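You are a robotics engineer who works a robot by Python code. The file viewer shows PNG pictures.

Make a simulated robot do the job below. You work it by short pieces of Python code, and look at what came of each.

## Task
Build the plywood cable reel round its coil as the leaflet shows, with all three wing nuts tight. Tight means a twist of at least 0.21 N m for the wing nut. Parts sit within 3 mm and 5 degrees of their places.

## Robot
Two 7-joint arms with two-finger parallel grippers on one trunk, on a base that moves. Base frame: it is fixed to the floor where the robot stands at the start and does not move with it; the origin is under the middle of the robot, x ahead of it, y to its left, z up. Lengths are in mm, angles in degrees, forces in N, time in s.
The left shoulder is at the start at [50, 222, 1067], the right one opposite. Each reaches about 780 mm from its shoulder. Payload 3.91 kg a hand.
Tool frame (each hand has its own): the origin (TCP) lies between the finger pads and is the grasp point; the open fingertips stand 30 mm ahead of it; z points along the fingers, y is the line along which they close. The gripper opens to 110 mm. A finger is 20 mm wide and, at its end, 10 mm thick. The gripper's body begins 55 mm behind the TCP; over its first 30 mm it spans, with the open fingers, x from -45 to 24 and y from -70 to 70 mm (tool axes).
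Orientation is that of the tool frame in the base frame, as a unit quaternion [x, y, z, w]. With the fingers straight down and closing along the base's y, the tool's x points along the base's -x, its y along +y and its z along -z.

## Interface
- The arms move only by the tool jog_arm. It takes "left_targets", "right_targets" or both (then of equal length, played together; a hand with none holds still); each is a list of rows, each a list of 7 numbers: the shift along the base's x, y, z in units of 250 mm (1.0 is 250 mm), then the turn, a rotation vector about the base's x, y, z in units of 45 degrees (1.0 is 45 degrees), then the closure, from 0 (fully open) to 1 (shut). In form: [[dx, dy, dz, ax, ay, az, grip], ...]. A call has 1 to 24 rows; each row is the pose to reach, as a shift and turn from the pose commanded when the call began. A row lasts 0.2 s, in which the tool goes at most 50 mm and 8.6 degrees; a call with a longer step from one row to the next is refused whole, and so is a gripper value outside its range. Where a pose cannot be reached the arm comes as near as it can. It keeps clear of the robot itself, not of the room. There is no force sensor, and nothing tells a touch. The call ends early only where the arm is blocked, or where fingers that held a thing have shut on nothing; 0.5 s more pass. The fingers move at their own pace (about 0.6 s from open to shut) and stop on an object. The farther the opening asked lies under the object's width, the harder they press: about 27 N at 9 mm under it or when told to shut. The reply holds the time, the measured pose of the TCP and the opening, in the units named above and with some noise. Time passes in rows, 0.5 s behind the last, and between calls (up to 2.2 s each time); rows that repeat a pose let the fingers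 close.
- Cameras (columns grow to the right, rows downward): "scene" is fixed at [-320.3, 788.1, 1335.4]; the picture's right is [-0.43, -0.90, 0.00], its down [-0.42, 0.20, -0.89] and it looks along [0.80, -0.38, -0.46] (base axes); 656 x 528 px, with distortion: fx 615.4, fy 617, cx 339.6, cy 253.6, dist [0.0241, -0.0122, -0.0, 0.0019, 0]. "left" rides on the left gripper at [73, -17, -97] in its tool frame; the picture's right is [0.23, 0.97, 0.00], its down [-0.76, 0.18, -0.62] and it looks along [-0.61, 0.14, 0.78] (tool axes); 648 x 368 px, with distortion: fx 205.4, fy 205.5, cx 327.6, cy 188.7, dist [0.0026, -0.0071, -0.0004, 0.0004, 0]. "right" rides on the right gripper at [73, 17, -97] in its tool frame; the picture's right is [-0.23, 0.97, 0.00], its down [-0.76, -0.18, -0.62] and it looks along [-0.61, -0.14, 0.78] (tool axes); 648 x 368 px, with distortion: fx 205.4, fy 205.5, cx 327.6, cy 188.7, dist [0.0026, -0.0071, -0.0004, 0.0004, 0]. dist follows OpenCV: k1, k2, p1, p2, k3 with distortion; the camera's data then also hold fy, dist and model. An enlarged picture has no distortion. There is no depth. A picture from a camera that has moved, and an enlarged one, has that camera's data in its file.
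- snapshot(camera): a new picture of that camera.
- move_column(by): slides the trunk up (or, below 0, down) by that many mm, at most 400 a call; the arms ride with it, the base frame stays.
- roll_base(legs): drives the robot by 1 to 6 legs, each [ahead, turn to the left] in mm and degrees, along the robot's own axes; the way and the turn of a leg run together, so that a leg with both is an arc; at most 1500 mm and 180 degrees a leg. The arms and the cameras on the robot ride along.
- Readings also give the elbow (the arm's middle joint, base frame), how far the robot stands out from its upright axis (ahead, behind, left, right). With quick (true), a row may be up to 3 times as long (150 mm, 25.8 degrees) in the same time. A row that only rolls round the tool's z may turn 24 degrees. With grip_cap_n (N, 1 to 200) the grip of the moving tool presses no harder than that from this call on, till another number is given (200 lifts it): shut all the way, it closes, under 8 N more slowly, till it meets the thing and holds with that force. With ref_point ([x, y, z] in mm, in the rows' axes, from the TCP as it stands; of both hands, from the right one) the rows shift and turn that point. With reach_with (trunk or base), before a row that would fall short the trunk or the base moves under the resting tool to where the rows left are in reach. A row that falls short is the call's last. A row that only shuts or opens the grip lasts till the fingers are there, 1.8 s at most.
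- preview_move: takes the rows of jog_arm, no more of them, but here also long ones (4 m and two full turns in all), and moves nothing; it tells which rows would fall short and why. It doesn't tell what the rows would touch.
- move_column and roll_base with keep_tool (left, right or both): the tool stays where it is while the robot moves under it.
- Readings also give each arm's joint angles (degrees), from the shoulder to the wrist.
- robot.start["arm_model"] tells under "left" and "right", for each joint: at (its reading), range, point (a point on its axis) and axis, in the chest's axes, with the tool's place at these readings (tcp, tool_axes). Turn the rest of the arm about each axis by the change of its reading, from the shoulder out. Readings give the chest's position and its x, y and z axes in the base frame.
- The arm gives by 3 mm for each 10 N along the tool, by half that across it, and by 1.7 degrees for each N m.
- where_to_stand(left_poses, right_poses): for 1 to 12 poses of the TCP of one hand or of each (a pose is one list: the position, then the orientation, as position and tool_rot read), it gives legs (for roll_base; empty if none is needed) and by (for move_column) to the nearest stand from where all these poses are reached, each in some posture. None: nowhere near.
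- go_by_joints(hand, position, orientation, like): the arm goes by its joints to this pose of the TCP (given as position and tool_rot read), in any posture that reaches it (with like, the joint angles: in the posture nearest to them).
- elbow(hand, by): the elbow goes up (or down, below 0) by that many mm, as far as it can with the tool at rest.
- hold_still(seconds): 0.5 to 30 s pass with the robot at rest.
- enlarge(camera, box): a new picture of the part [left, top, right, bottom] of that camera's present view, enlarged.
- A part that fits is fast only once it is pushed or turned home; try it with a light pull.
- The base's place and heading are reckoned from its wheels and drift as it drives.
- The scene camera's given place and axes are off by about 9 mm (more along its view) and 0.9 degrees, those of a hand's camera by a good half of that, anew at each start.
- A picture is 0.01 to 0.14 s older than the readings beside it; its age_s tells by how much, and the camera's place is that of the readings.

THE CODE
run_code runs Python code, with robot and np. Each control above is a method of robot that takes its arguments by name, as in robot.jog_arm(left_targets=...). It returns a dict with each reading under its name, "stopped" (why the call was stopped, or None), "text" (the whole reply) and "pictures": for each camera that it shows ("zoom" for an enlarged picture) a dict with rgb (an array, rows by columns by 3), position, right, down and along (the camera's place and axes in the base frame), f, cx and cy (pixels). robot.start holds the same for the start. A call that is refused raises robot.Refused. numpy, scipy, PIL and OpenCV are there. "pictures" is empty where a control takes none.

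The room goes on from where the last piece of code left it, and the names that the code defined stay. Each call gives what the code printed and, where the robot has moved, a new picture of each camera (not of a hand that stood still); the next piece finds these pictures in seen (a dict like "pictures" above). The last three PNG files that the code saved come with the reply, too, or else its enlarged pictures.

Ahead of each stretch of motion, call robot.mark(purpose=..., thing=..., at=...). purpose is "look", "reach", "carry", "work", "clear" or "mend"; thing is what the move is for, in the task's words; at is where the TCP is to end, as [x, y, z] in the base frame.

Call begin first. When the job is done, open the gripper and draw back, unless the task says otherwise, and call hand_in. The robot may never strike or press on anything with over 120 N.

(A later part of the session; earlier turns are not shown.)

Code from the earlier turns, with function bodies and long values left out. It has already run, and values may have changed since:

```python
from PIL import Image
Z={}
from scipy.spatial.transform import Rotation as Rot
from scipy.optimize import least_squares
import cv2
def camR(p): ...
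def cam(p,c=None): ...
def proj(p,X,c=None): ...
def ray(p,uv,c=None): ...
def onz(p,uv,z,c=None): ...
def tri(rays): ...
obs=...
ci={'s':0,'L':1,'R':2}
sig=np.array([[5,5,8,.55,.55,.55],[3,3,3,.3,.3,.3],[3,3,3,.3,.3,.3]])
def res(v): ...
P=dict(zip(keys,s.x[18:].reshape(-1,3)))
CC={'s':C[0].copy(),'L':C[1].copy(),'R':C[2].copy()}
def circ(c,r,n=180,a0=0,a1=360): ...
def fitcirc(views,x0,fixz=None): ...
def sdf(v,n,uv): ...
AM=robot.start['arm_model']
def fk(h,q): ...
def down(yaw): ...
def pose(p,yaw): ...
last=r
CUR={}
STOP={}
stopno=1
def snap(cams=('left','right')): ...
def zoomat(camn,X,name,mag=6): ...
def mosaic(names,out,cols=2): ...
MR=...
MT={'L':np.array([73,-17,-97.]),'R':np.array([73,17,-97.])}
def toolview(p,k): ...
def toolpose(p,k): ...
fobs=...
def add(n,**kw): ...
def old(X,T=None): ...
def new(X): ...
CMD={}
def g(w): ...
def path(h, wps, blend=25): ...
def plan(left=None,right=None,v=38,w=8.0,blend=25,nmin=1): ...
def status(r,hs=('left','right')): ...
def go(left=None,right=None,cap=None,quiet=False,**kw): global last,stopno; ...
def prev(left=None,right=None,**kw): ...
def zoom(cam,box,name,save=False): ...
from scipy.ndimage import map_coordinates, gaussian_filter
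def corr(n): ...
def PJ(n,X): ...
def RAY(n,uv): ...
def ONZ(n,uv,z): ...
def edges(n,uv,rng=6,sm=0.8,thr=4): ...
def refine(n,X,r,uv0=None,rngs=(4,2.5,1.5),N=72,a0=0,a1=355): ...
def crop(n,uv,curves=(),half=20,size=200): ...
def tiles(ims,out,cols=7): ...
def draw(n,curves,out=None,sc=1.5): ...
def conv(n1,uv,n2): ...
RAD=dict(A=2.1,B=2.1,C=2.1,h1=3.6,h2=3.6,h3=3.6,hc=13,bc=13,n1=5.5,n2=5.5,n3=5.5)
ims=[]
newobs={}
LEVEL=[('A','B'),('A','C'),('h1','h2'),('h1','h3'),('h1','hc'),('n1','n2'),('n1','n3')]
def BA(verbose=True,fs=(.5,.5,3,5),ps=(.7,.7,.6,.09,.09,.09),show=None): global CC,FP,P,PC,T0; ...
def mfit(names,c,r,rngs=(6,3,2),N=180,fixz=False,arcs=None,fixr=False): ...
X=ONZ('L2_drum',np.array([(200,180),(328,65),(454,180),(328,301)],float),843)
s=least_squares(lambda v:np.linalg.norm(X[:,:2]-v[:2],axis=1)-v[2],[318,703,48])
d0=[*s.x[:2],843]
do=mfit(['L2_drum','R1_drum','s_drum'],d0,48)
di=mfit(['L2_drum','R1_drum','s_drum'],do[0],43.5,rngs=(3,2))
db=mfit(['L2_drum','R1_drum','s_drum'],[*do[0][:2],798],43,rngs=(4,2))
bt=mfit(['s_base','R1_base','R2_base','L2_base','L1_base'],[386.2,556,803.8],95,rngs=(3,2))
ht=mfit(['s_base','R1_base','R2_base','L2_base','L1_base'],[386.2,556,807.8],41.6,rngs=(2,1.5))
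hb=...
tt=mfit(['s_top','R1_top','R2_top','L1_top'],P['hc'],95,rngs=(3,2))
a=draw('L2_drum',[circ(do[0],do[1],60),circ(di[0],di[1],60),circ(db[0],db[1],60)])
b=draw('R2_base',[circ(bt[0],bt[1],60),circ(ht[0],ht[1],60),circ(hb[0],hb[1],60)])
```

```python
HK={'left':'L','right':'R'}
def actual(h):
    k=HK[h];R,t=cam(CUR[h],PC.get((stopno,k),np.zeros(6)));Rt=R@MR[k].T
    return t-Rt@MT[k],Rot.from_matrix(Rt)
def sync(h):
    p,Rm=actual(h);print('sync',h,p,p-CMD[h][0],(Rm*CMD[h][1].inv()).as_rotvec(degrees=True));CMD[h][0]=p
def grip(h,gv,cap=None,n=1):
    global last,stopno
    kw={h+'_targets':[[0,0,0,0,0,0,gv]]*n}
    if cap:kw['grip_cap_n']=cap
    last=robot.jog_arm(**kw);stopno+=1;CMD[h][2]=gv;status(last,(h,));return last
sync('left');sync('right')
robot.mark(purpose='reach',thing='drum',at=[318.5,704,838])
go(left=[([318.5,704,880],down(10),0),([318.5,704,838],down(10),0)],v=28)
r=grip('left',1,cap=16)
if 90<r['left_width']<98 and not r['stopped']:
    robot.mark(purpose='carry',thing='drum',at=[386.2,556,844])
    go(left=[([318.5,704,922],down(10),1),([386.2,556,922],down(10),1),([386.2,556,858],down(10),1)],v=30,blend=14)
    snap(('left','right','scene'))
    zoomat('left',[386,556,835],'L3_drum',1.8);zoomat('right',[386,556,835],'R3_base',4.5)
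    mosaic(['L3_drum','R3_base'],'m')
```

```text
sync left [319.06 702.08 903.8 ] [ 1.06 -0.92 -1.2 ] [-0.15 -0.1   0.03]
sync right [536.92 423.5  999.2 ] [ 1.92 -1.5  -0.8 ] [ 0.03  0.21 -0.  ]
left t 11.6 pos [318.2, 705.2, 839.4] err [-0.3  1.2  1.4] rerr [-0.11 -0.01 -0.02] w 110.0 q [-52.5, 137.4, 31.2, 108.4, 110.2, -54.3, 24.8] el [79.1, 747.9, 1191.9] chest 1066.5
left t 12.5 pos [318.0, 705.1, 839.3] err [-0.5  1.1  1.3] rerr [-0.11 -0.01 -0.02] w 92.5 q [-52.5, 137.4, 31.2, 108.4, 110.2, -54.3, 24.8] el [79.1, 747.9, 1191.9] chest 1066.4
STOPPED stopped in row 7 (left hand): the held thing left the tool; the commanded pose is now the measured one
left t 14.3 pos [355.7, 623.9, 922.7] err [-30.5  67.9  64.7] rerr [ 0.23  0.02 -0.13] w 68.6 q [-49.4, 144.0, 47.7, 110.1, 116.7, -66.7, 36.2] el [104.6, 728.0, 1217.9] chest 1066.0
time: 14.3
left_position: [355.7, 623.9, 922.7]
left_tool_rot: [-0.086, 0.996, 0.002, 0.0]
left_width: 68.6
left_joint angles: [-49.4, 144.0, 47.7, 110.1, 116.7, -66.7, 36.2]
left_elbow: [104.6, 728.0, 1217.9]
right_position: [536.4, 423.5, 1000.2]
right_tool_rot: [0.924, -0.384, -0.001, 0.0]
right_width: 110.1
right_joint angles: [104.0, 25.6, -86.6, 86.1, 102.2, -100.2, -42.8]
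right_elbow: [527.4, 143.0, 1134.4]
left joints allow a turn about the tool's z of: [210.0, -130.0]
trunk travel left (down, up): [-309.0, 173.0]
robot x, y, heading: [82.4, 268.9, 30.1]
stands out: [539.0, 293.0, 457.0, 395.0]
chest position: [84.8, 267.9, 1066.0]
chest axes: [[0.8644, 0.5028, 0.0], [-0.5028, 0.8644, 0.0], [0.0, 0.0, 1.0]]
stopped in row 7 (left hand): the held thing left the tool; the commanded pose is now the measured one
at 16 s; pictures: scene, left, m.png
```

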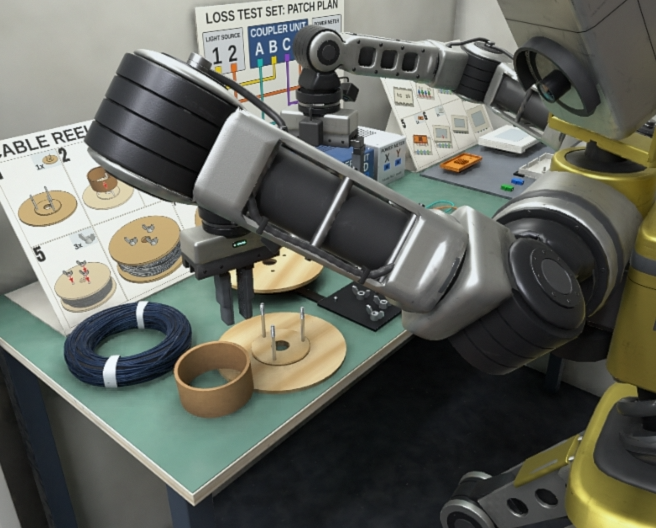

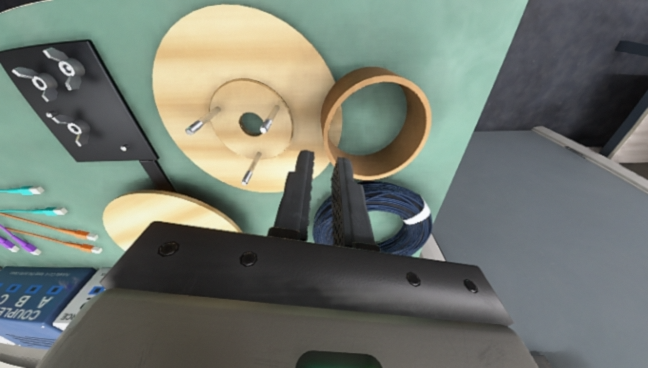

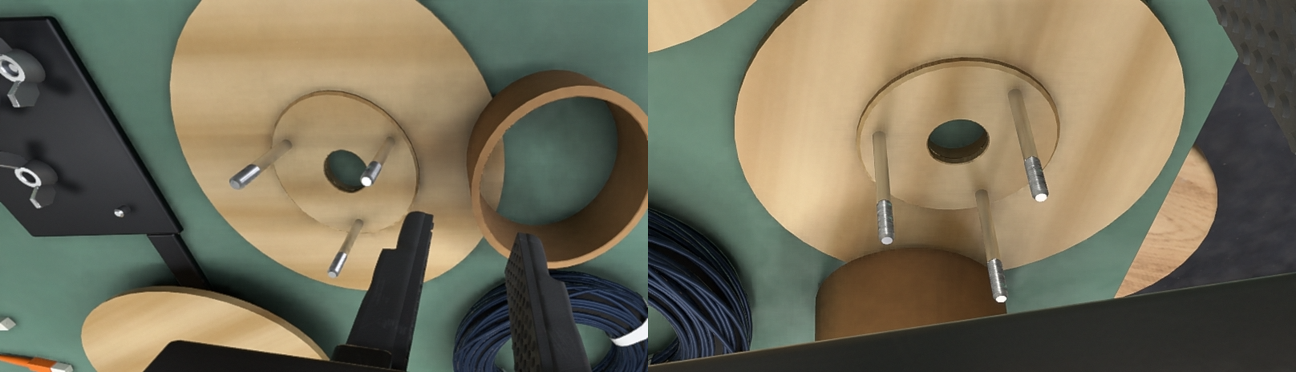

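```python
snap(('left','right','scene'))
zoomat('left',[345,675,825],'L3_drum2',2.5);zoomat('left',[386,556,845],'L3_base',2.6)
zoom('scene',[160,325,270,425],'s3_drum')
for k in 'ABC':
    print(k,[refine(n,P[k],2.0,rngs=(5,3,2,1.5))[1]-P[k] for n in ('R3_base','L3_base')])
print([refine(n,P['bc'],12.8)[1]-P['bc'] for n in ('R3_base','L3_base')])
def tcirc(c,r,tilt,dz=0,N=180,a=(0,358)):
    return Rot.from_rotvec([tilt[0],tilt[1],0],degrees=True).apply(circ([0,0,dz],r,N,*a))+np.asarray(c)
def gfit(items,v0,rngs=(6,3,2),prior=None):
    # items: list of (view, fn(v)->curve)
    v=np.array(v0,float)
    for rng in rngs:
        E=[edges(n,PJ(n,fn(v)),rng) for n,fn in items]
        def f(v):
            o=[((PJ(n,fn(v))-e[0])*e[1]).sum(1)[e[2]] for (n,fn),e in zip(items,E)]
            if prior is not None:o.append((v-v0)/prior)
            return np.concatenate(o)
        s=least_squares(f,v,loss='cauchy',f_scale=.7);v=s.x
    return v,round(float(np.median(np.abs(s.fun))),2)
Z['L3']=CUR['left'];STOP['L3']=stopno
X=ONZ('L3',np.array([(326,135),(385,75),(432,118),(372,180)],float),846)
s=least_squares(lambda v:np.linalg.norm(X[:,:2]-v[:2],axis=1)-v[2],[345,675,48]);print(s.x)
its=[(n,fn) for n in('L3_drum2','s3_drum') for fn in(lambda v:tcirc(v[:3],47.85,v[3:5]),lambda v:tcirc(v[:3],43.6,v[3:5],-.5),lambda v:tcirc(v[:3],43.7,v[3:5],-44.5,90,(-70,30)))]
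v,m=gfit(its,[*s.x[:2],846,-3.5,-1.2],rngs=(5,4,3,2));print(v,m);DV=v
a=draw('L3_drum2',[fn(v) for n,fn in its[:3]],'m');b=draw('s3_drum',[fn(v) for n,fn in its[:3]],'m2',1)
print(actual('left')[0])
```

```text
A [array([0.59, 2.12, 0.  ]), array([ 0.95, -0.02,  0.  ])]
B [array([-0.52, -0.31,  0.  ]), array([ 0.58, -0.49,  0.  ])]
C [array([0.48, 2.1 , 0.  ]), array([ 0.45, -0.04,  0.  ])]
[array([0.73, 2.02, 0.  ]), array([ 0.43, -0.14,  0.  ])]
[334.07 669.36  47.77]
[333.58 667.4  846.78  -3.93  -1.75] 0.38
[353.8  624.63 924.53]
at 17 s; pictures: m.png, m2.png
```

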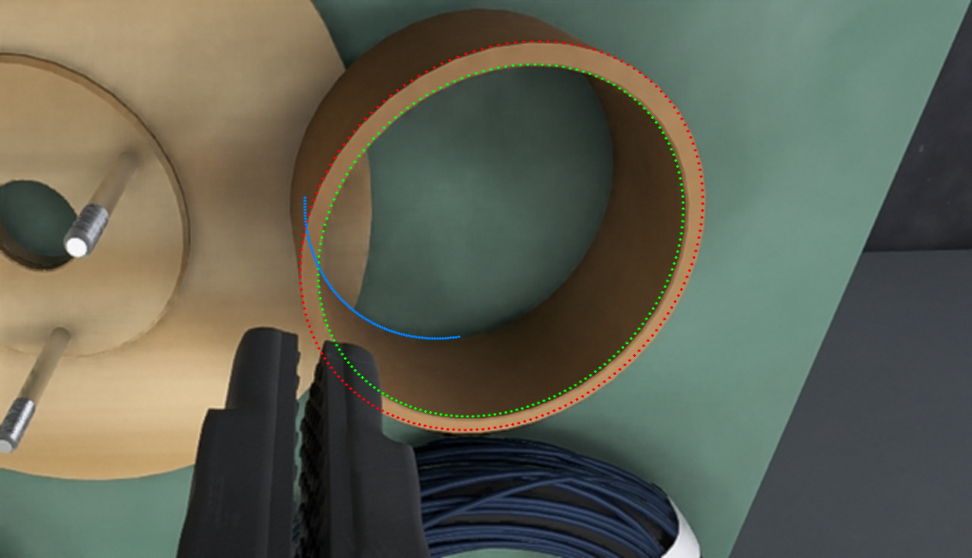

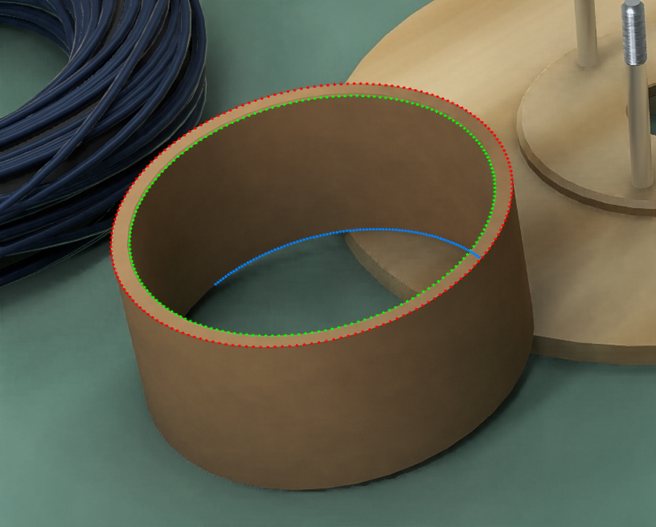

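```python
zoom('scene',[205,280,355,400],'s3_base')
for k in 'ABC':
    u=refine('s3_base',P[k],2.0,rngs=(2,1.5));print(k,u[0]-obs[k]['s_base'],u[1]-P[k],u[2:])
for k,uv in dict(A=(238.5,240),B=(393,197.5),C=(353,298.5)).items():
    u=refine('R3_base',P[k],2.0,uv,rngs=(2,1.5))
    a=(u[0]-[Z['R3_base']['cx'],Z['R3_base']['cy']])/Z['R3_base']['f'];b=(np.array(obs[k]['R2_base'])-[Z['R2_base']['cx'],Z['R2_base']['cy']])/Z['R2_base']['f']
    print(k,(a-b)*350,u[2:])
print(Z['R3_base']['position']-Z['R2_base']['position'],Rot.from_matrix(camR(Z['R3_base'])@camR(Z['R2_base']).T).as_rotvec(degrees=True))
print(CUR['right']['position']-Z['R2_base']['position'],Rot.from_matrix(camR(CUR['right'])@camR(Z['R2_base']).T).as_rotvec(degrees=True))
print(toolpose(Z['L3_drum'],'L')[0],toolpose(CUR['left'],'L')[0])
for i in range(3):
    snap();print(CUR['right']['position'],CUR['left']['position'])
```

```text
A [-0.01 -0.05] [0.06 0.01 0.  ] (np.float64(2.0356380759919217), 0.0354774947498578, 67)
B [ 0.01 -0.01] [0.03 0.01 0.  ] (np.float64(1.9817108310599492), 0.009693956144345255, 67)
C [ 0.01 -0.03] [0.01 0.   0.  ] (np.float64(1.9796837979988617), 0.029646584824700544, 64)
A [ 0.3  -0.09] (np.float64(2.008832590250234), 0.01920964899047764, 72)
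B [ 0.34 -0.21] (np.float64(1.9994435643104282), 0.017360646846793573, 72)
C [ 0.44 -0.16] (np.float64(2.041407458435647), 0.02018432122489036, 72)
[0.2 1.2 2. ] [-0.04 -0.14 -0.19]
[0.2 1.2 2. ] [-0.04 -0.14 -0.18]
[353.81 624.63 924.54] [353.8  624.63 924.53]
[ 576.9  361.  1097.5] [ 284.9  594.7 1021.4]
[ 576.9  361.  1097.5] [ 284.9  594.7 1021.4]
[ 576.9  361.  1097.5] [ 284.9  594.7 1021.4]
at 17 s; pictures: 073_zoom.png
```

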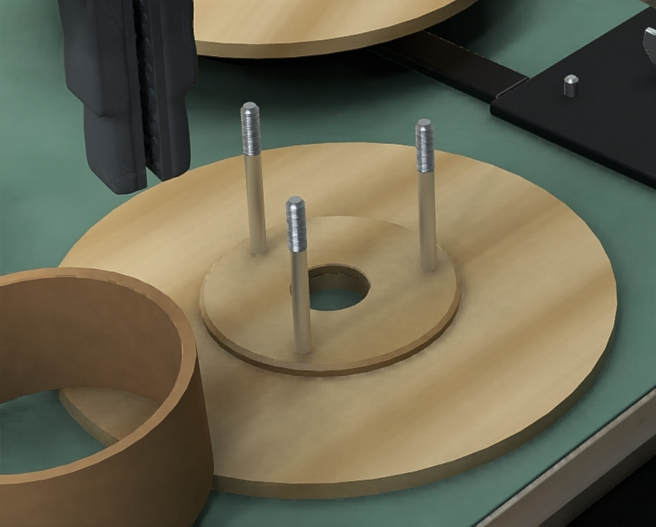

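```python
RAD.update(A=2.0,B=2.0,C=2.0,n1=6.0,n2=6.0,n3=6.0,hc=12.75,h1=3.58,h2=3.58,h3=3.58,bc=12.8)
def search(n,X,r,R=14):
    # coarse search of the circle's picture offset by edge score
    im=gaussian_filter(Z[n]['rgb'].astype(float),(1,1,0));gy,gx=np.gradient(im,axis=(0,1))
    uv=PJ(n,circ(X,r,36,0,350));tg=np.roll(uv,-1,0)-np.roll(uv,1,0);tg/=np.linalg.norm(tg,axis=1,keepdims=True);nr=np.stack([tg[:,1],-tg[:,0]],1)
    o=np.stack(np.meshgrid(np.arange(-R,R+.1,1),np.arange(-R,R+.1,1)),-1).reshape(-1,2);Q=uv[None]+o[:,None]
    gn=sum((map_coordinates(gx[...,c],[Q[...,1],Q[...,0]],order=1)*nr[:,0]+map_coordinates(gy[...,c],[Q[...,1],Q[...,0]],order=1)*nr[:,1])**2 for c in range(3))**.5
    sc=np.log(1+np.minimum(gn,30)).mean(1);return PJ(n,X)+o[sc.argmax()]
def loc(h,feats,mag=6,keep=True,out='loc'):
    k=HK[h];L=[];ims=[];PC.pop((stopno,k),None)
    for f in feats:
        n=f'{k}{stopno}_{f}'
        dist=np.linalg.norm(P[f]-CUR[h]['position']);m=min(mag,max(2,dist*110/205/RAD[f]))
        zoomat(h,P[f],n,m);sc=np.linalg.norm(PJ(n,circ(P[f],1,8))-PJ(n,P[f]),axis=1).max()
        u=refine(n,P[f],RAD[f],search(n,P[f],RAD[f],int(3.5*sc)),rngs=(2.5,1.5))
        good=abs(u[2]-RAD[f])<.13 and u[3]<.3 and u[4]>40
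        im=crop(n,u[0],[circ(u[1],u[2],16)],half=max(18,1.6*sc*RAD[f]),size=160);cv2.putText(im,n+(' ok' if good else ' BAD'),(2,12),0,.4,(255,255,0));ims.append(im)
        if good:
            L.append((f,n,u[0]))
            if keep: obs.setdefault(f,{})[n]=tuple(u[0])
    ps=np.array([.9,.9,.9,.11,.11,.11])
    s=least_squares(lambda v:np.concatenate([v/ps]+[(proj(Z[n],P[f],CC[k]+v)-u)/.4 for f,n,u in L]),np.zeros(6),loss='soft_l1',f_scale=2)
    PC[stopno,k]=s.x;p,Rm=actual(h)
    print('loc',h,[f for f,_,_ in L],'pc',s.x,'maxres',round(np.abs(s.fun).max(),1),'actual',p,'-cmd',p-CMD[h][0],(Rm*CMD[h][1].inv()).as_rotvec(degrees=True))
    if out: tiles(ims,out,len(ims))
    return p,Rm
p,Rm=loc('left',['A','B','C','n1','n2','n3'])
CMD['left']=[p,Rm,1.0]
Td=Rot.from_rotvec([DV[3],DV[4],0],degrees=True);u85=np.array([np.cos(np.radians(85)),np.sin(np.radians(85)),0])
gp=DV[:3]+Td.apply(45.3*u85+[0,0,-4]);gR=Td*down(-5);up=Td.apply([0,0,1]);print(gp)
WP=[(gp+up*58,gR,g(32)),(gp,gR,g(32))]
prev(left=WP,v=28,blend=14)
```

```text
loc left ['A', 'B', 'C', 'n1', 'n2', 'n3'] pc [-0.46 -0.74  1.25  0.01  0.02  0.  ] maxres 1.4 actual [354.13 624.31 923.07] -cmd [-32.07  68.31  65.07] [0.24 0.01 0.11]
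[337.7  712.16 839.83]
7 rows: every row is in reach
at 17 s; pictures: scene, left, loc.png
```

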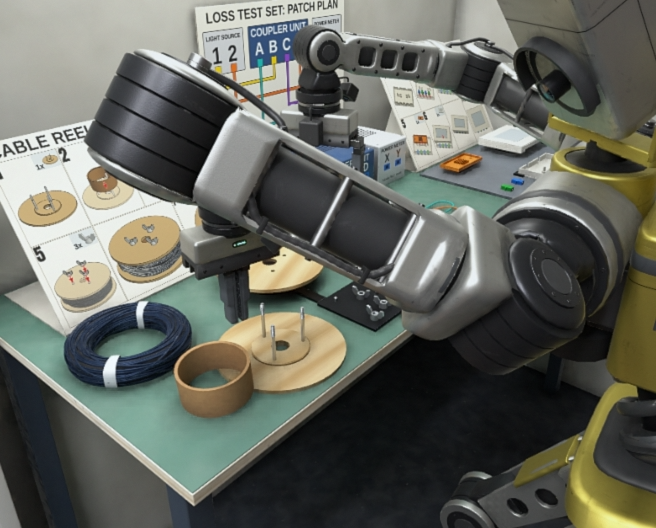

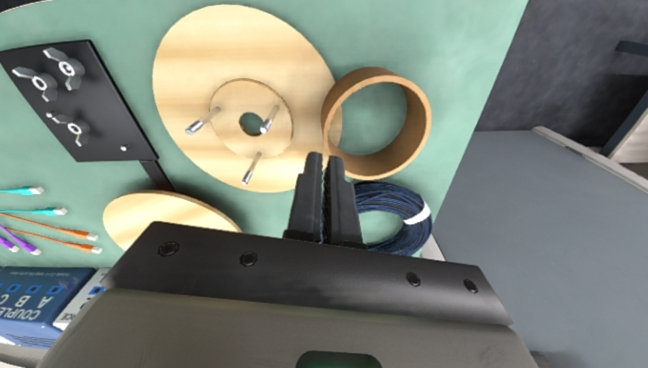

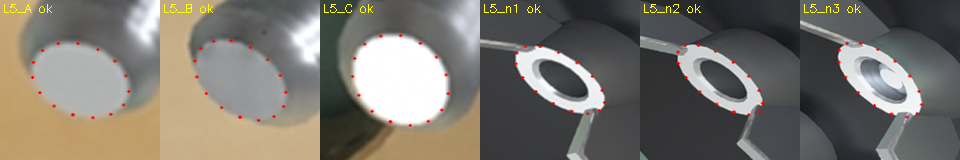

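```python
robot.mark(purpose='mend',thing='drum',at=list(map(float,gp)))
CMD['left'][2]=g(32)
go(left=WP,v=26,blend=14,cap=200)
r=grip('left',1)
snap(('left','scene'))
zoomat('left',[335,680,835],'L7_drum',1.6);zoom('scene',[150,305,280,425],'s7_drum')
Image.fromarray(Z['L7_drum']['rgb']).save('a.png');Image.fromarray(Z['s7_drum']['rgb']).save('b.png')
```

```text
left t 18.5 pos [337.6, 713.0, 838.7] err [-0.1   0.84 -1.13] rerr [-0.05  0.08 -0.17] w 32.3 q [-60.6, 132.7, 42.2, 102.3, 109.7, -59.9, 5.6] el [78.0, 761.0, 1157.3] chest 1066.0
left t 19.1 pos [339.4, 712.5, 839.7] err [ 1.7   0.34 -0.13] rerr [-0.05  0.08 -0.17] w 4.7 q [-60.6, 132.8, 42.3, 102.2, 109.7, -59.9, 5.6] el [78.0, 761.0, 1157.3] chest 1066.0
at 19 s; pictures: scene, left, a.png, b.png
```

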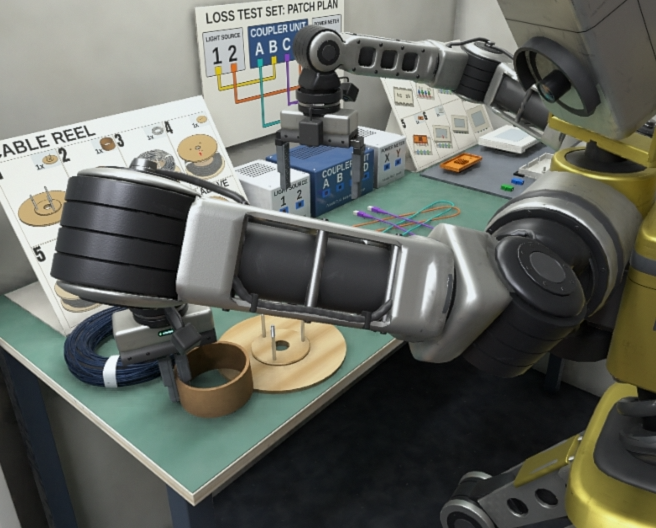

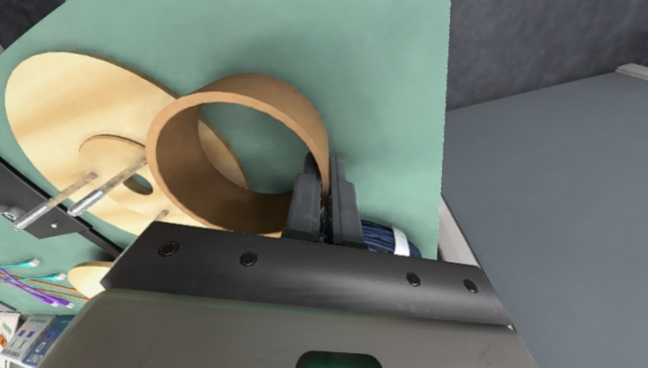

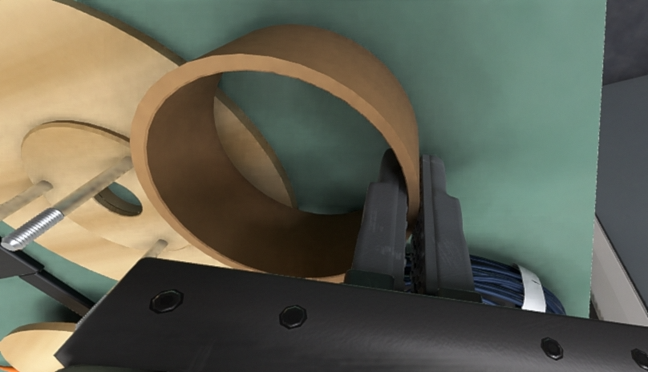

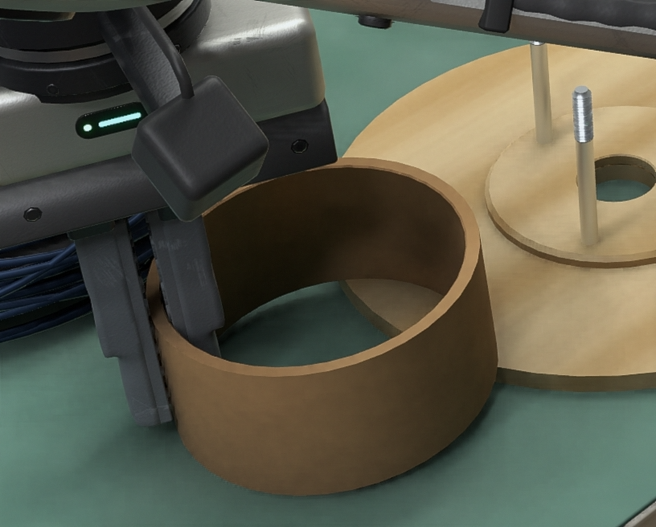

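```python
BC=np.array([386.2,556.0,804.3]);tp=BC+45.3*u85
robot.mark(purpose='carry',thing='drum',at=[float(tp[0]),float(tp[1]),845])
r=go(left=[([gp[0],gp[1],922],down(-5),1),([tp[0],tp[1],917],down(-5),1)],v=26,blend=18)
snap(('left','right','scene'))
if not r['stopped']:
    loc('left',['A','B','C','bc','n1','n2','n3'])
    zoomat('left',[386,556,895],'L8_drum',1.6)
    its=[('L8_drum',fn) for fn in(lambda v:tcirc(v[:3],47.85,v[3:5],0,120,(110,310)),lambda v:tcirc(v[:3],43.6,v[3:5],-.5,120,(110,310)),lambda v:tcirc(v[:3],43.7,v[3:5],-44.5,90,(-110,40)),lambda v:tcirc(v[:3],47.85,v[3:5],-44.7,60,(125,215)))]
    v,m=gfit(its,[386.2,556,921,0,0],rngs=(8,5,3,2));print(v,m,'bottom',tcirc(v[:3],0,v[3:5],-44.7)[0])
    draw('L8_drum',[fn(v) for n,fn in its],'m')
```

```text
left t 21.3 pos [390.1, 600.8, 917.3] err [-0.05 -0.33  0.3 ] rerr [-0.   -0.11 -0.16] w 4.7 q [-61.9, 146.6, 61.8, 103.8, 110.5, -73.8, 26.4] el [143.3, 730.2, 1179.4] chest 1066.3
numpy/_core/fromnumeric.py:3860: RuntimeWarning: Mean of empty slice.
  return _methods._mean(a, axis=axis, dtype=dtype,
numpy/_core/_methods.py:144: RuntimeWarning: invalid value encountered in scalar divide
  ret = ret.dtype.type(ret / rcount)
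loc left ['A', 'B', 'n1', 'n2', 'n3'] pc [ 0.63 -0.08  1.46  0.02 -0.03 -0.03] maxres 1.6 actual [389.88 601.32 917.03] -cmd [-0.27  0.19  0.03] [-0.08 -0.19 -0.05]
[386.61 556.25 921.27  -0.16  -0.22] 0.01 bottom [386.78 556.12 876.57]
at 21 s; pictures: scene, left, loc.png, m.png
```

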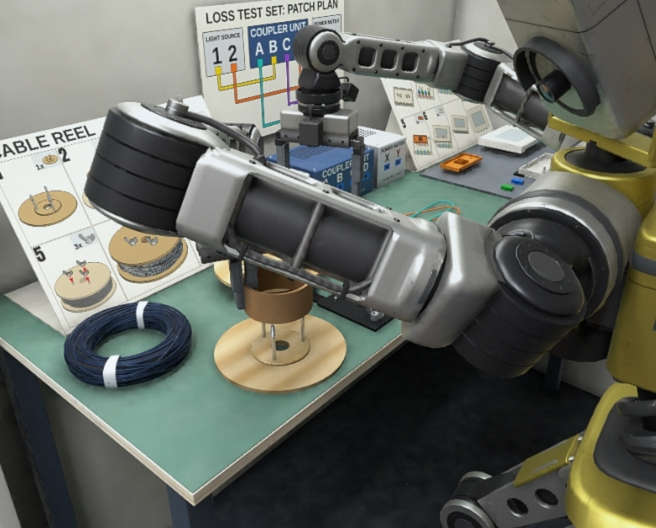

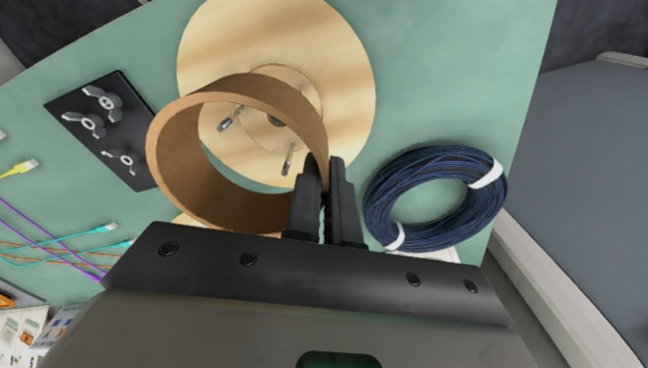

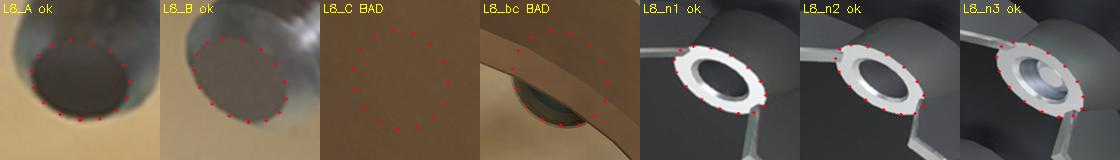

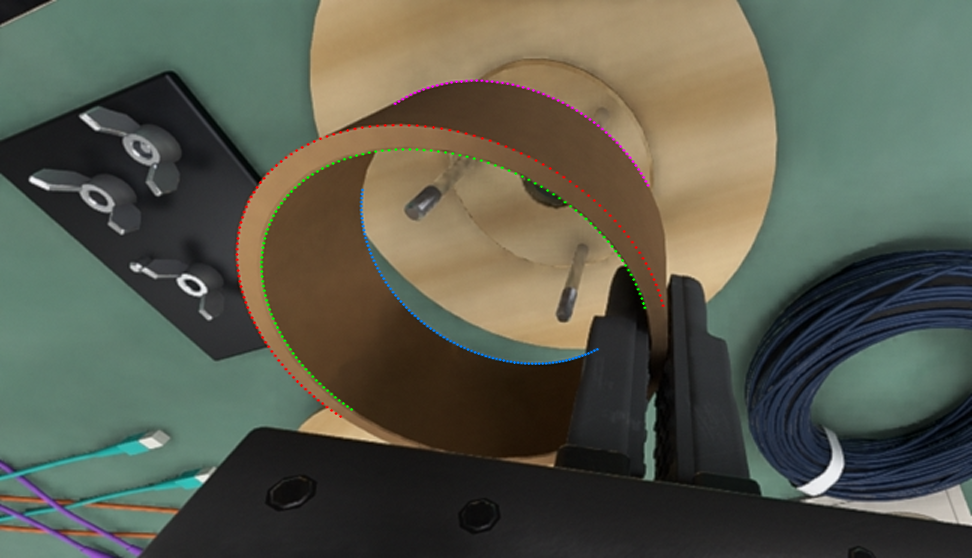

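```python
import warnings;warnings.filterwarnings('ignore')
zoomat('left',[477,750,820],'L8_coil',2.6)
c0=CMD['left'][0].copy()
def goslow(h,wps,slow,v=28,vs=4,blend=14,cap=None,quiet=False,w=8.0,other=None):
    # flowing move: normal pace through wps, then slow rows to the pose 'slow'
    global last,stopno
    save=[CMD[h][0].copy(),CMD[h][1],CMD[h][2]];rows=[]
    if wps:
        out,end=plan(**{h:wps},v=v,w=w,blend=blend);rows=out[h+'_targets'];a=end[h]
    else: a=save
    n=max(1,int(np.ceil(np.linalg.norm(np.array(slow[0])-a[0])/vs)));rv=(slow[1]*a[1].inv()).as_rotvec()
    for i in range(1,n+1):
        p=a[0]+(np.array(slow[0])-a[0])*i/n;Rm=Rot.from_rotvec(rv*i/n)*a[1]
        q=(Rm*save[1].inv()).as_rotvec(degrees=True);m=np.linalg.norm(q)
        if rows and m>1:
            alt=q-360*q/m;pv=np.array(rows[-1][3:6])*45
            if np.linalg.norm(alt-pv)<np.linalg.norm(q-pv):q=alt
        rows.append([*map(float,(p-save[0])/250),*map(float,q/45),float(slow[2])])
    kw={h+'_targets':rows}
    if cap:kw['grip_cap_n']=cap
    last=robot.jog_arm(**kw);stopno+=1;CMD[h]=[np.array(slow[0],float),slow[1],slow[2]]
    if not quiet or last['stopped']:status(last,(h,))
    return last
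r=goslow('left',[(c0+[-.5,-.1,-64],down(-5),1)],(c0+[-.5,-.1,-73.2],down(-5),1),vs=3.2)
snap(('left','right','scene'))
loc('left',['A','B','C','n1','n2','n3'])
zoomat('left',[386,556,825],'L9_drum',1.6);zoomat('right',[386,556,825],'R9_base',5)
its=[('L9_drum',fn) for _,fn in its]
v,m=gfit(its,[386.2,556,849,0,0],rngs=(6,3,2));print(v,m,'bottom',tcirc(v[:3],0,v[3:5],-44.7)[0])
tiles([draw('L9_drum',[]),draw('R9_base',[])],'m',1)
```

```text
left t 22.2 pos [387.5, 602.7, 873.4] err [-2.15  1.67 29.6 ] rerr [-0.12 -0.22 -0.16] w 4.7 q [-66.4, 146.7, 59.7, 104.7, 105.7, -69.3, 28.1] el [149.8, 733.9, 1159.5] chest 1065.8
loc left ['A', 'B', 'C', 'n1', 'n2', 'n3'] pc [-0.4  -0.1   0.17 -0.02 -0.01 -0.11] maxres 1.0 actual [388.01 602.04 874.38] -cmd [-1.64  1.01 30.58] [-0.1  -0.3  -0.06]
[384.39 557.55 848.18  -2.02  -2.33] 0.4 bottom [386.2  555.97 803.54]
at 22 s; pictures: scene, left, loc.png, m.png
```

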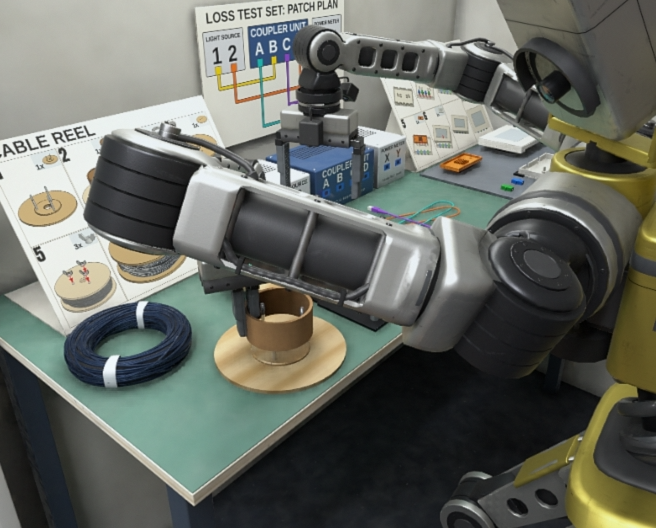

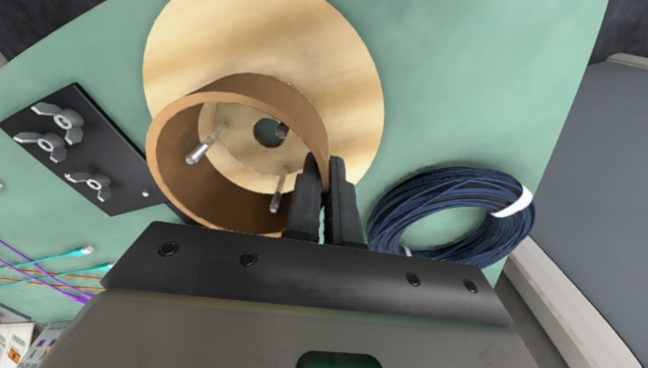

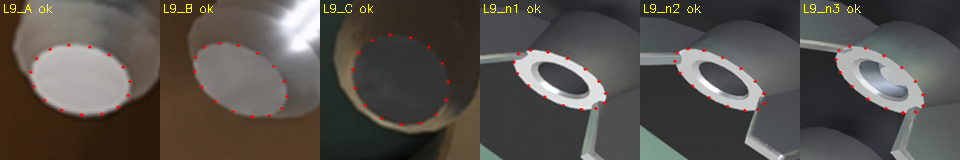

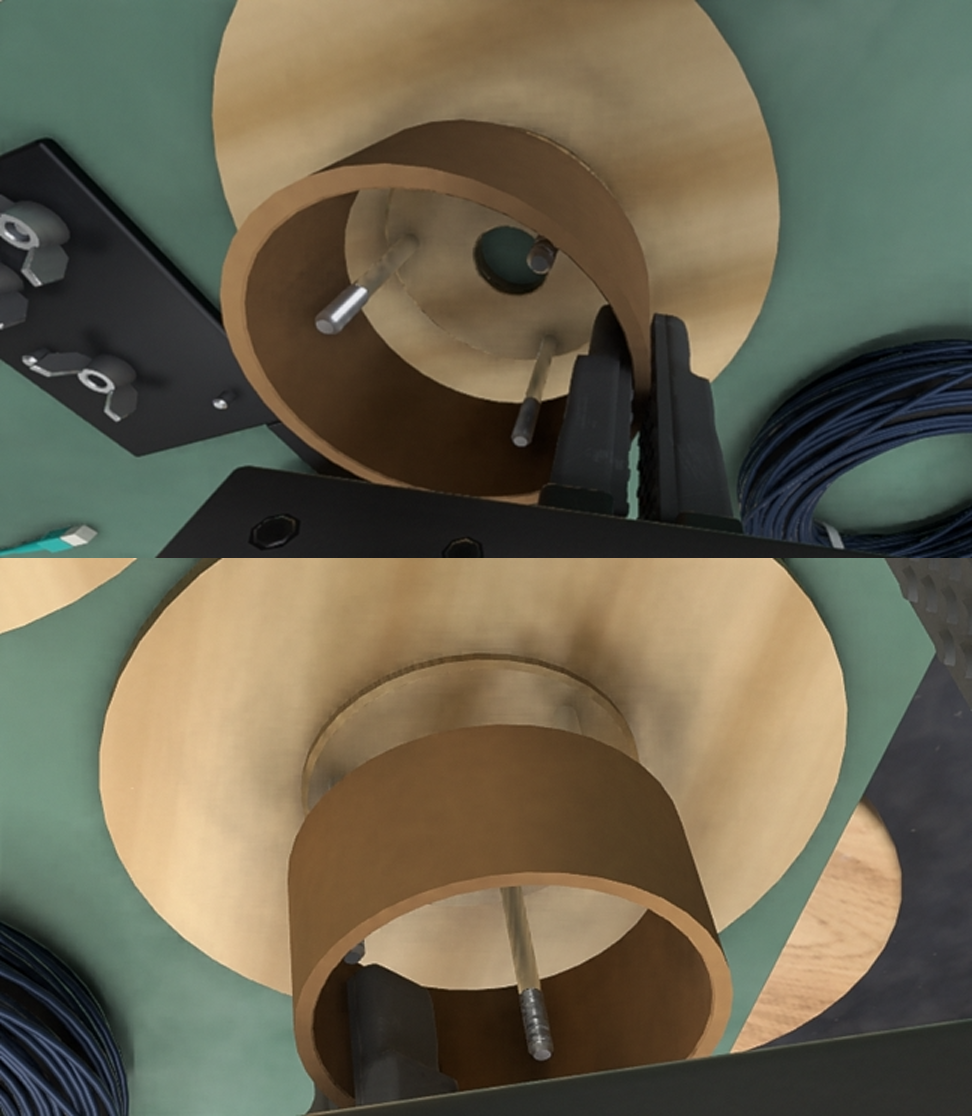

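```python
print(last['text'])
def chest(r=None):
    r=r or last;return np.array(r['chest position']),np.array(r['chest axes']).T
def ik(h,p,Rm,q0,elz=None):
    cp,cR=chest();lo,hi=np.array(AM[h]['range']).T
    def f(q):
        t,R,pts=fk(h,q);o=[cR@t+cp-p,Rot.from_matrix(cR@R@Rm.as_matrix().T).as_rotvec(degrees=True)*3,(q-q0)*.002]
        if elz is not None:o.append([(pts[3][2]+cp[2]-elz)*.1])
        return np.concatenate(o)
    s=least_squares(f,np.clip(q0,lo+.1,hi-.1),bounds=(lo,hi));t,R,pts=fk(h,s.x)
    return s.x,round(float(np.linalg.norm(s.fun[:6])),1),cR@pts[3]+cp
q=np.array(last['left_joint angles'])
for ez in range(1160,880,-30):
    q,e,el=ik('left',np.array([389.6,601,844]),down(-5),q,ez);print(ez,q,e,el)
q=np.array(last['left_joint angles'])
for ez in range(1160,1290,20):
    q,e,el=ik('left',np.array([389.6,601,844]),down(-5),q,ez);print(ez,q,e,el)
```

```text
time: 22.2
left_position: [387.5, 602.7, 873.4]
left_tool_rot: [0.045, 0.999, -0.001, 0.002]
left_width: 4.7
left_joint angles: [-66.4, 146.7, 59.7, 104.7, 105.7, -69.3, 28.1]
left_elbow: [149.8, 733.9, 1159.5]
left hand out of reach, approached as far as the arm can: row 3 (row 3: joint 1, 2 at its end (1 is at the shoulder); short by 11.0 mm and 0.0 degrees)
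right_position: [536.6, 423.3, 1000.2]
right_tool_rot: [0.924, -0.384, -0.001, 0.0]
right_width: 110.1
right_joint angles: [104.1, 25.6, -86.5, 86.0, 102.3, -100.3, -42.8]
right_elbow: [527.8, 138.2, 1135.7]
left joints allow a turn about the tool's z of: [200.0, -140.0]
trunk travel left (down, up): [-309.0, 173.0]
robot x, y, heading: [82.5, 268.9, 30.1]
stands out: [539.0, 293.0, 441.0, 395.0]
chest position: [84.0, 268.1, 1065.8]
chest axes: [[0.8644, 0.5027, 0.0], [-0.5027, 0.8644, 0.0001], [0.0, -0.0001, 1.0]]
1160 [-66.   147.    53.73 106.38 104.36 -61.36  28.43] 10.0 [ 149.08  734.83 1160.1 ]
1130 [-66.   147.    53.73 106.38 104.36 -61.35  28.43] 10.0 [ 149.08  734.83 1160.1 ]
1100 [-66.   147.    53.72 106.38 104.36 -61.35  28.43] 10.0 [ 149.08  734.83 1160.09]
1070 [-66.   147.    53.72 106.38 104.36 -61.34  28.42] 10.0 [ 149.08  734.83 1160.09]
1040 [-66.   147.    53.72 106.38 104.37 -61.34  28.42] 10.0 [ 149.08  734.83 1160.09]
1010 [-66.   147.    53.71 106.37 104.37 -61.33  28.42] 10.0 [ 149.08  734.83 1160.09]
980 [-66.   147.    53.71 106.37 104.37 -61.33  28.41] 10.0 [ 149.08  734.84 1160.09]
950 [-66.   147.    53.71 106.37 104.37 -61.32  28.41] 10.0 [ 149.08  734.84 1160.09]
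920 [-66.   147.    53.7  106.37 104.37 -61.32  28.41] 10.0 [ 149.08  734.84 1160.09]
890 [-66.   147.    53.7  106.37 104.37 -61.31  28.41] 10.0 [ 149.08  734.84 1160.09]
1160 [-66.   147.    53.73 106.38 104.36 -61.36  28.43] 10.0 [ 149.08  734.83 1160.1 ]
1180 [-66.   147.    53.73 106.38 104.36 -61.36  28.43] 10.0 [ 149.08  734.83 1160.1 ]
1200 [-66.   147.    53.74 106.38 104.36 -61.36  28.43] 10.0 [ 149.08  734.83 1160.1 ]
1220 [-66.   147.    53.74 106.38 104.36 -61.37  28.44] 10.0 [ 149.08  734.83 1160.1 ]
1240 [-66.   147.    53.74 106.38 104.35 -61.37  28.44] 10.0 [ 149.08  734.83 1160.1 ]
1260 [-66.   147.    53.75 106.38 104.35 -61.37  28.44] 10.0 [ 149.08  734.83 1160.1 ]
1280 [-66.   147.    53.75 106.38 104.35 -61.38  28.44] 10.0 [ 149.08  734.83 1160.1 ]
at 22 s; pictures: none, as the robot has not moved
```

```python
def U(a): return np.array([np.cos(np.radians(a)),np.sin(np.radians(a)),0])
ql=np.array(last['left_joint angles']);qr=np.array(last['right_joint angles'])
COIL=np.array([477,750,0.])
B0=BC*[1,1,0]
def lean(az,ang): return Rot.from_rotvec(np.cross([0,0,1],U(az))*ang,degrees=True)  # wrist leans toward az
for dz in (90,120,150):
    print('trunk',-dz)
    T=[('drum',[389.6,601,844],down(-5))]
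    for a in (115,150,180): T+=[(f'pick{a}',COIL+69*U(a)+[0,0,843],down(a-90)),(f'place{a}',B0+69*U(a)+[0,0,878],down(a-90))]
    for a in (115,145,175): T+=[(f'hold{a}',B0+100*U(a)+[0,0,880],lean(a,45)*down(a-180))]
    for nm,p,Rm in T:
        q,e,el=ik('left',np.array(p)+[0,0,dz],Rm,np.array([-45,135,50,105,110,-70,20.]));print('  L',nm,q.round(0),e,(el-[0,0,dz]).round(0))
    for nm,p,Rm in [('stand',[536,423,1000],down(135)),('flange',[569,452,857],down(152)),('fl place',[345,525,880],down(127)),('fl up',[345,525,915],down(127)),('nut',[400,390,835],down(30)),('C',[358,576,885],down(100)),('A',[417,570,885],down(100))]:
        q,e,el=ik('right',np.array(p)+[0,0,dz],Rm,qr);print('  R',nm,q.round(0),e,(el-[0,0,dz]).round(0))
```

```text
trunk -90
  L drum [-59. 147.  62. 103. 113. -75.  25.] 0.0 [ 138.  727. 1100.]
  L pick115 [-66. 147.  53.  61. 119. -77.  14.] 15.0 [ 149.  735. 1070.]
  L place115 [-44. 145.  50. 108. 123. -72.  49.] 0.0 [  97.  716. 1147.]
  L pick150 [-60. 147.  46.  69. 123. -76.  52.] 0.0 [ 140.  731. 1091.]
  L place150 [-36. 147.  44. 117. 127. -66.  87.] 0.0 [  81.  697. 1175.]
  L pick180 [-56. 147.  43.  79. 124. -73.  89.] 0.0 [ 130.  726. 1109.]
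  L place180 [-39. 147.  51. 121. 125. -67. 126.] 0.0 [  89.  700. 1169.]
  L hold115 [-66. 115.  67. 103. 141. -66. -69.] 0.0 [  -1.  779. 1027.]
  L hold145 [-47.  99.  53. 132. 114. -48. -22.] 0.0 [ -85.  764. 1010.]
  L hold175 [-66. 106.  81. 144.  86. -58.  38.] 34.4 [ -44.  775. 1014.]
  R stand [ 113.   21.  -83.   75.  107. -110.  -46.] 0.0 [ 510.  155. 1087.]
  R flange [ 98.  21. -90.  76.  97. -95. -67.] 0.0 [ 527.  168. 1018.]
  R fl place [104.  -1. -87.  89. 104. -93.  -6.] 0.0 [ 475.  268. 1051.]
  R fl up [108.  -1. -85.  86. 108. -95.  -8.] 0.0 [ 468.  266. 1071.]
  R nut [107.  27. -97. 118. 103. -84.  90.] 0.0 [ 526.  131. 1052.]
  R C [105. -10. -89.  71. 105. -93.  12.] 0.0 [ 446.  302. 1053.]
  R A [104.  -5. -89.  67. 103. -95.   3.] 0.0 [ 462.  286. 1047.]
trunk -120
  L drum [-56. 147.  63. 102. 116. -79.  24.] 0.0 [ 133.  724. 1082.]
  L pick115 [-66. 147.  59.  58. 116. -83.  14.] 13.4 [ 149.  734. 1042.]
  L place115 [-42. 145.  51. 105. 126. -76.  47.] 0.0 [  90.  711. 1126.]
  L pick150 [-59. 147.  48.  68. 123. -81.  52.] 0.0 [ 136.  729. 1069.]
  L place150 [-33. 147.  45. 115. 131. -70.  85.] 0.0 [  70.  691. 1155.]
  L pick180 [-53. 147.  45.  78. 125. -77.  88.] 0.0 [ 126.  723. 1088.]
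  L place180 [-35. 147.  52. 119. 130. -71. 123.] 0.0 [  77.  693. 1151.]
  L hold115 [-64. 115.  71. 102. 142. -70. -66.] 0.0 [  -1.  778. 1002.]
  L hold145 [-44. 100.  57. 131. 118. -52. -21.] 0.0 [-84. 764. 986.]
  L hold175 [-66. 107.  90. 144.  91. -64.  39.] 27.6 [-42. 775. 988.]
  R stand [ 115.   19.  -82.   70.  108. -113.  -48.] 0.0 [ 502.  162. 1072.]
  R flange [101.  20. -88.  74.  99. -98. -67.] 0.0 [ 524.  171. 1002.]
  R fl place [108.  -1. -85.  86. 108. -95.  -8.] 0.0 [ 469.  266. 1038.]
  R fl up [112.  -2. -83.  83. 111. -98.  -9.] 0.0 [ 461.  265. 1058.]
  R nut [114.  27. -99. 117. 110. -83.  87.] 0.0 [ 516.  127. 1054.]
  R C [109. -10. -88.  69. 108. -96.  10.] 0.0 [ 439.  301. 1040.]
  R A [107.  -6. -88.  64. 105. -97.   2.] 0.0 [ 455.  287. 1033.]
trunk -150
  L drum [-54. 147.  66.  99. 119. -83.  23.] 0.0 [ 128.  721. 1060.]
  L pick115 [-66. 147.  65.  56. 113. -89.  14.] 13.8 [ 150.  733. 1014.]
  L place115 [-39. 145.  53. 103. 129. -80.  46.] 0.0 [  84.  705. 1105.]
  L pick150 [-57. 147.  52.  65. 122. -86.  52.] 0.0 [ 135.  727. 1044.]
  L place150 [-30. 147.  47. 112. 135. -74.  83.] 0.0 [  62.  685. 1132.]
  L pick180 [-52. 147.  47.  75. 125. -81.  87.] 0.0 [ 123.  721. 1064.]
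  L place180 [-32. 147.  54. 116. 134. -75. 121.] 0.0 [  68.  687. 1129.]
  L hold115 [-62. 116.  72. 101. 143. -73. -64.] 0.0 [  0. 776. 981.]
  L hold145 [-41. 101.  60. 129. 122. -56. -20.] 0.0 [-81. 763. 965.]
  L hold175 [-66. 108.  98. 144.  95. -68.  41.] 18.3 [-39. 775. 962.]
  R stand [ 120.   17.  -84.   64.  111. -115.  -51.] 0.0 [ 490.  169. 1062.]
  R flange [ 104.   19.  -87.   71.  100. -102.  -68.] 0.0 [519. 174. 986.]
  R fl place [111.  -2. -84.  84. 111. -98.  -9.] 0.0 [ 463.  265. 1025.]
  R fl up [ 115.   -3.  -82.   79.  114. -101.  -11.] 0.0 [ 453.  265. 1043.]
  R nut [ 120.   26. -100.  115.  116.  -83.   85.] 0.0 [ 504.  122. 1052.]
  R C [112. -11. -86.  65. 110. -99.   9.] 0.0 [ 431.  301. 1025.]
  R A [ 110.   -7.  -87.   60.  107. -100.   -0.] 0.0 [ 447.  289. 1018.]
at 22 s; pictures: none, as the robot has not moved
```

```python
robot.mark(purpose='carry',thing='drum',at=[389.6,601,845])
last=robot.move_column(by=-110,keep_tool='both');stopno+=1;print(last['text'])
snap(('left','right','scene'))
p,Rm=loc('left',['A','B','C','n1','n2','n3'])
def drumfit(z0):
    n=f'L{stopno}_drum';zoomat('left',actual('left')[0]+[-4,-45,-20],n,1.6)
    it=[(n,fn) for _,fn in its]
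    v,m=gfit(it,[*(actual('left')[0]+[-3.3,-45.1,4.2]),0,0],rngs=(6,3,2));b=tcirc(v[:3],0,v[3:5],-44.7)[0];print('drum',v,m,'bottom',b);return v,b,n
v,b,n=drumfit(0)
```

```text
time: 24.5
left_position: [387.0, 603.0, 873.8]
left_tool_rot: [0.045, 0.999, -0.001, 0.002]
left_width: 4.6
left_joint angles: [-56.3, 145.8, 66.4, 101.1, 116.4, -82.0, 24.0]
left_elbow: [127.6, 727.4, 1093.0]
right_position: [536.4, 424.7, 1001.1]
right_tool_rot: [0.924, -0.384, 0.0, 0.001]
right_width: 110.1
right_joint angles: [114.2, 20.2, -82.2, 72.6, 108.1, -111.5, -47.2]
right_elbow: [507.5, 161.0, 1081.0]
trunk travel left (down, up): [-199.0, 283.0]
robot x, y, heading: [82.5, 268.9, 30.1]
stands out: [539.0, 293.0, 444.0, 373.0]
chest position: [85.9, 269.0, 959.1]
chest axes: [[0.8644, 0.5027, -0.0001], [-0.5027, 0.8644, 0.0], [0.0001, 0.0, 1.0]]
loc left ['A', 'B', 'C', 'n1', 'n2', 'n3'] pc [-0.35 -0.03  0.01 -0.02 -0.01 -0.11] maxres 1.0 actual [387.44 602.29 874.94] -cmd [-2.2   1.26 31.14] [-0.09 -0.3  -0.06]
drum [384.13 557.25 879.16  -0.17  -0.36] 0.22 bottom [384.41 557.12 834.47]
at 25 s; pictures: scene, loc.png
```

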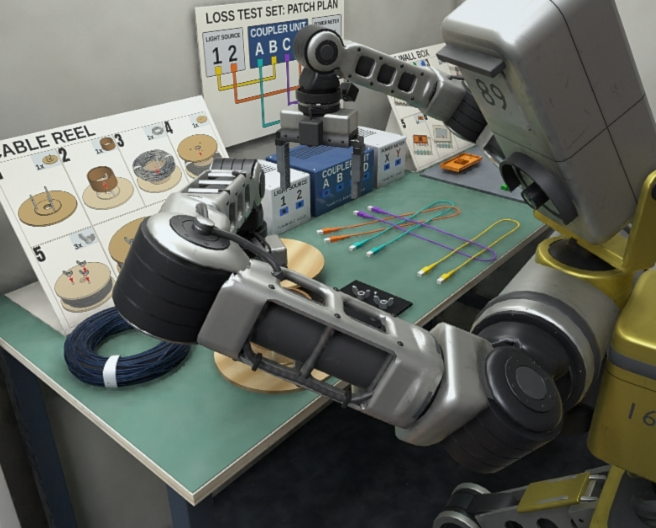

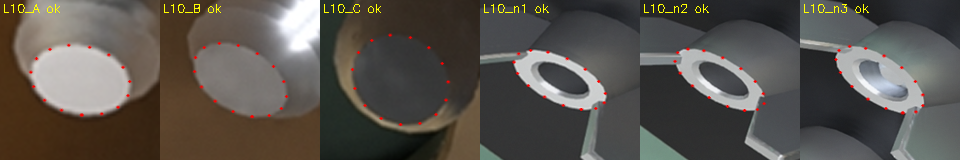

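```python
_status=status
def status(r,hs=('left','right')):
    _status(r,hs)
    for l in r['text'].split('\n'):
        if any(w in l for w in('out of reach','short','block','backed')): print('!!',l)
def bad(r): return bool(r['stopped']) or 'out of reach' in r['text']
CMD['left']=[p,Rm,1.0]
tg=p+(BC-b)+[.2,-.05,0]
r=goslow('left',None,(tg+[0,0,7],down(-5),1),vs=9)
snap(('left',));p,Rm=loc('left',['A','B','C','n1','n2','n3']);v,b,n=drumfit(0)
if not bad(r) and np.linalg.norm((BC-b)[:2])<1.5:
    r=goslow('left',None,(CMD['left'][0]+(BC-b)+[0,0,-.9],down(-5),1),vs=3)
    snap();p,Rm=loc('left',['A','B','C','bc','n1','n2','n3']);v,b,n=drumfit(0)
    zoomat('right',[386,556,825],'R9_base',5)
    tiles([draw(n,[]),draw('R9_base',[])],'m',1)
```

```text
left t 25.5 pos [389.9, 600.2, 851.8] err [ 0.47 -0.92  0.02] rerr [-0.12 -0.11 -0.16] w 4.6 q [-58.1, 146.2, 64.8, 102.4, 114.5, -78.9, 25.1] el [136.6, 726.9, 1090.5] chest 959.1
loc left ['A', 'B', 'C', 'n1', 'n2', 'n3'] pc [ 0.24  0.03  0.3  -0.03  0.09  0.09] maxres 1.2 actual [388.62 599.63 852.1 ] -cmd [-0.81 -1.5   0.32] [-0.06 -0.25 -0.08]
drum [385.24 554.64 856.3   -0.23  -0.34] 0.24 bottom [385.5  554.46 811.6 ]
at 26 s; pictures: scene, left, loc.png
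```

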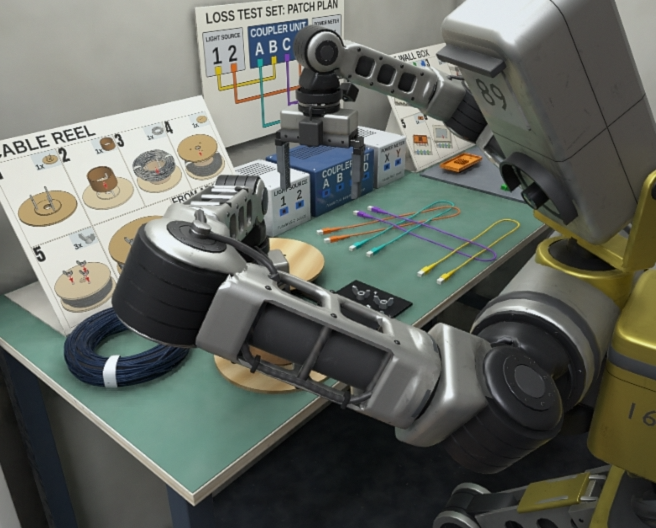

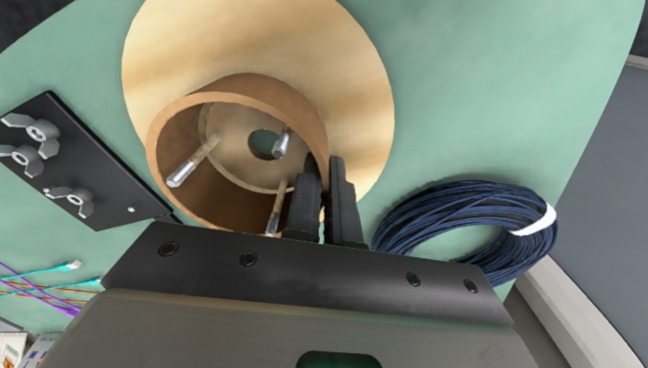

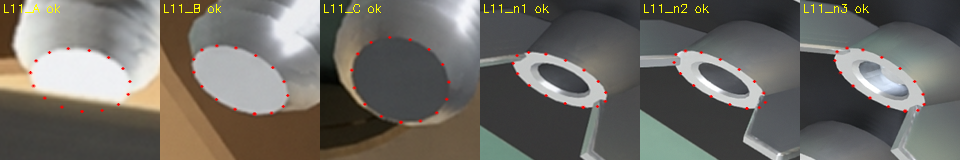

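```python
obs['A'].pop('L11_A',None)
d=BC-b;c0=CMD['left'][0].copy()
r=goslow('left',[(c0+[d[0]*.9,d[1]*.9,-2],down(-5),1)],(c0+[d[0]*.9,d[1]*.9,d[2]-.9],down(-5),1),vs=3.2)
snap();p,Rm=loc('left',['B','C','bc','n1','n2','n3']);v,b,n=drumfit(0)
zoomat('right',[386,556,825],'R9_base',5)
tiles([draw(n,[]),draw('R9_base',[])],'m',1)
```

```text
left t 26.4 pos [390.0, 602.1, 845.3] err [-0.06 -0.41  1.72] rerr [-0.12 -0.11 -0.16] w 4.6 q [-58.8, 146.2, 64.2, 102.3, 113.9, -78.1, 24.9] el [133.3, 728.4, 1085.0] chest 959.1
loc left ['B', 'C', 'bc', 'n1', 'n2', 'n3'] pc [ 0.03 -0.39 -0.61  0.   -0.   -0.05] maxres 0.9 actual [389.69 601.95 845.09] -cmd [-0.38 -0.56  1.51] [-0.1  -0.21 -0.07]
drum [386.4  556.86 848.99  -0.68  -0.42] 0.26 bottom [386.73 556.33 804.29]
at 26 s; pictures: scene, left, loc.png, m.png
```

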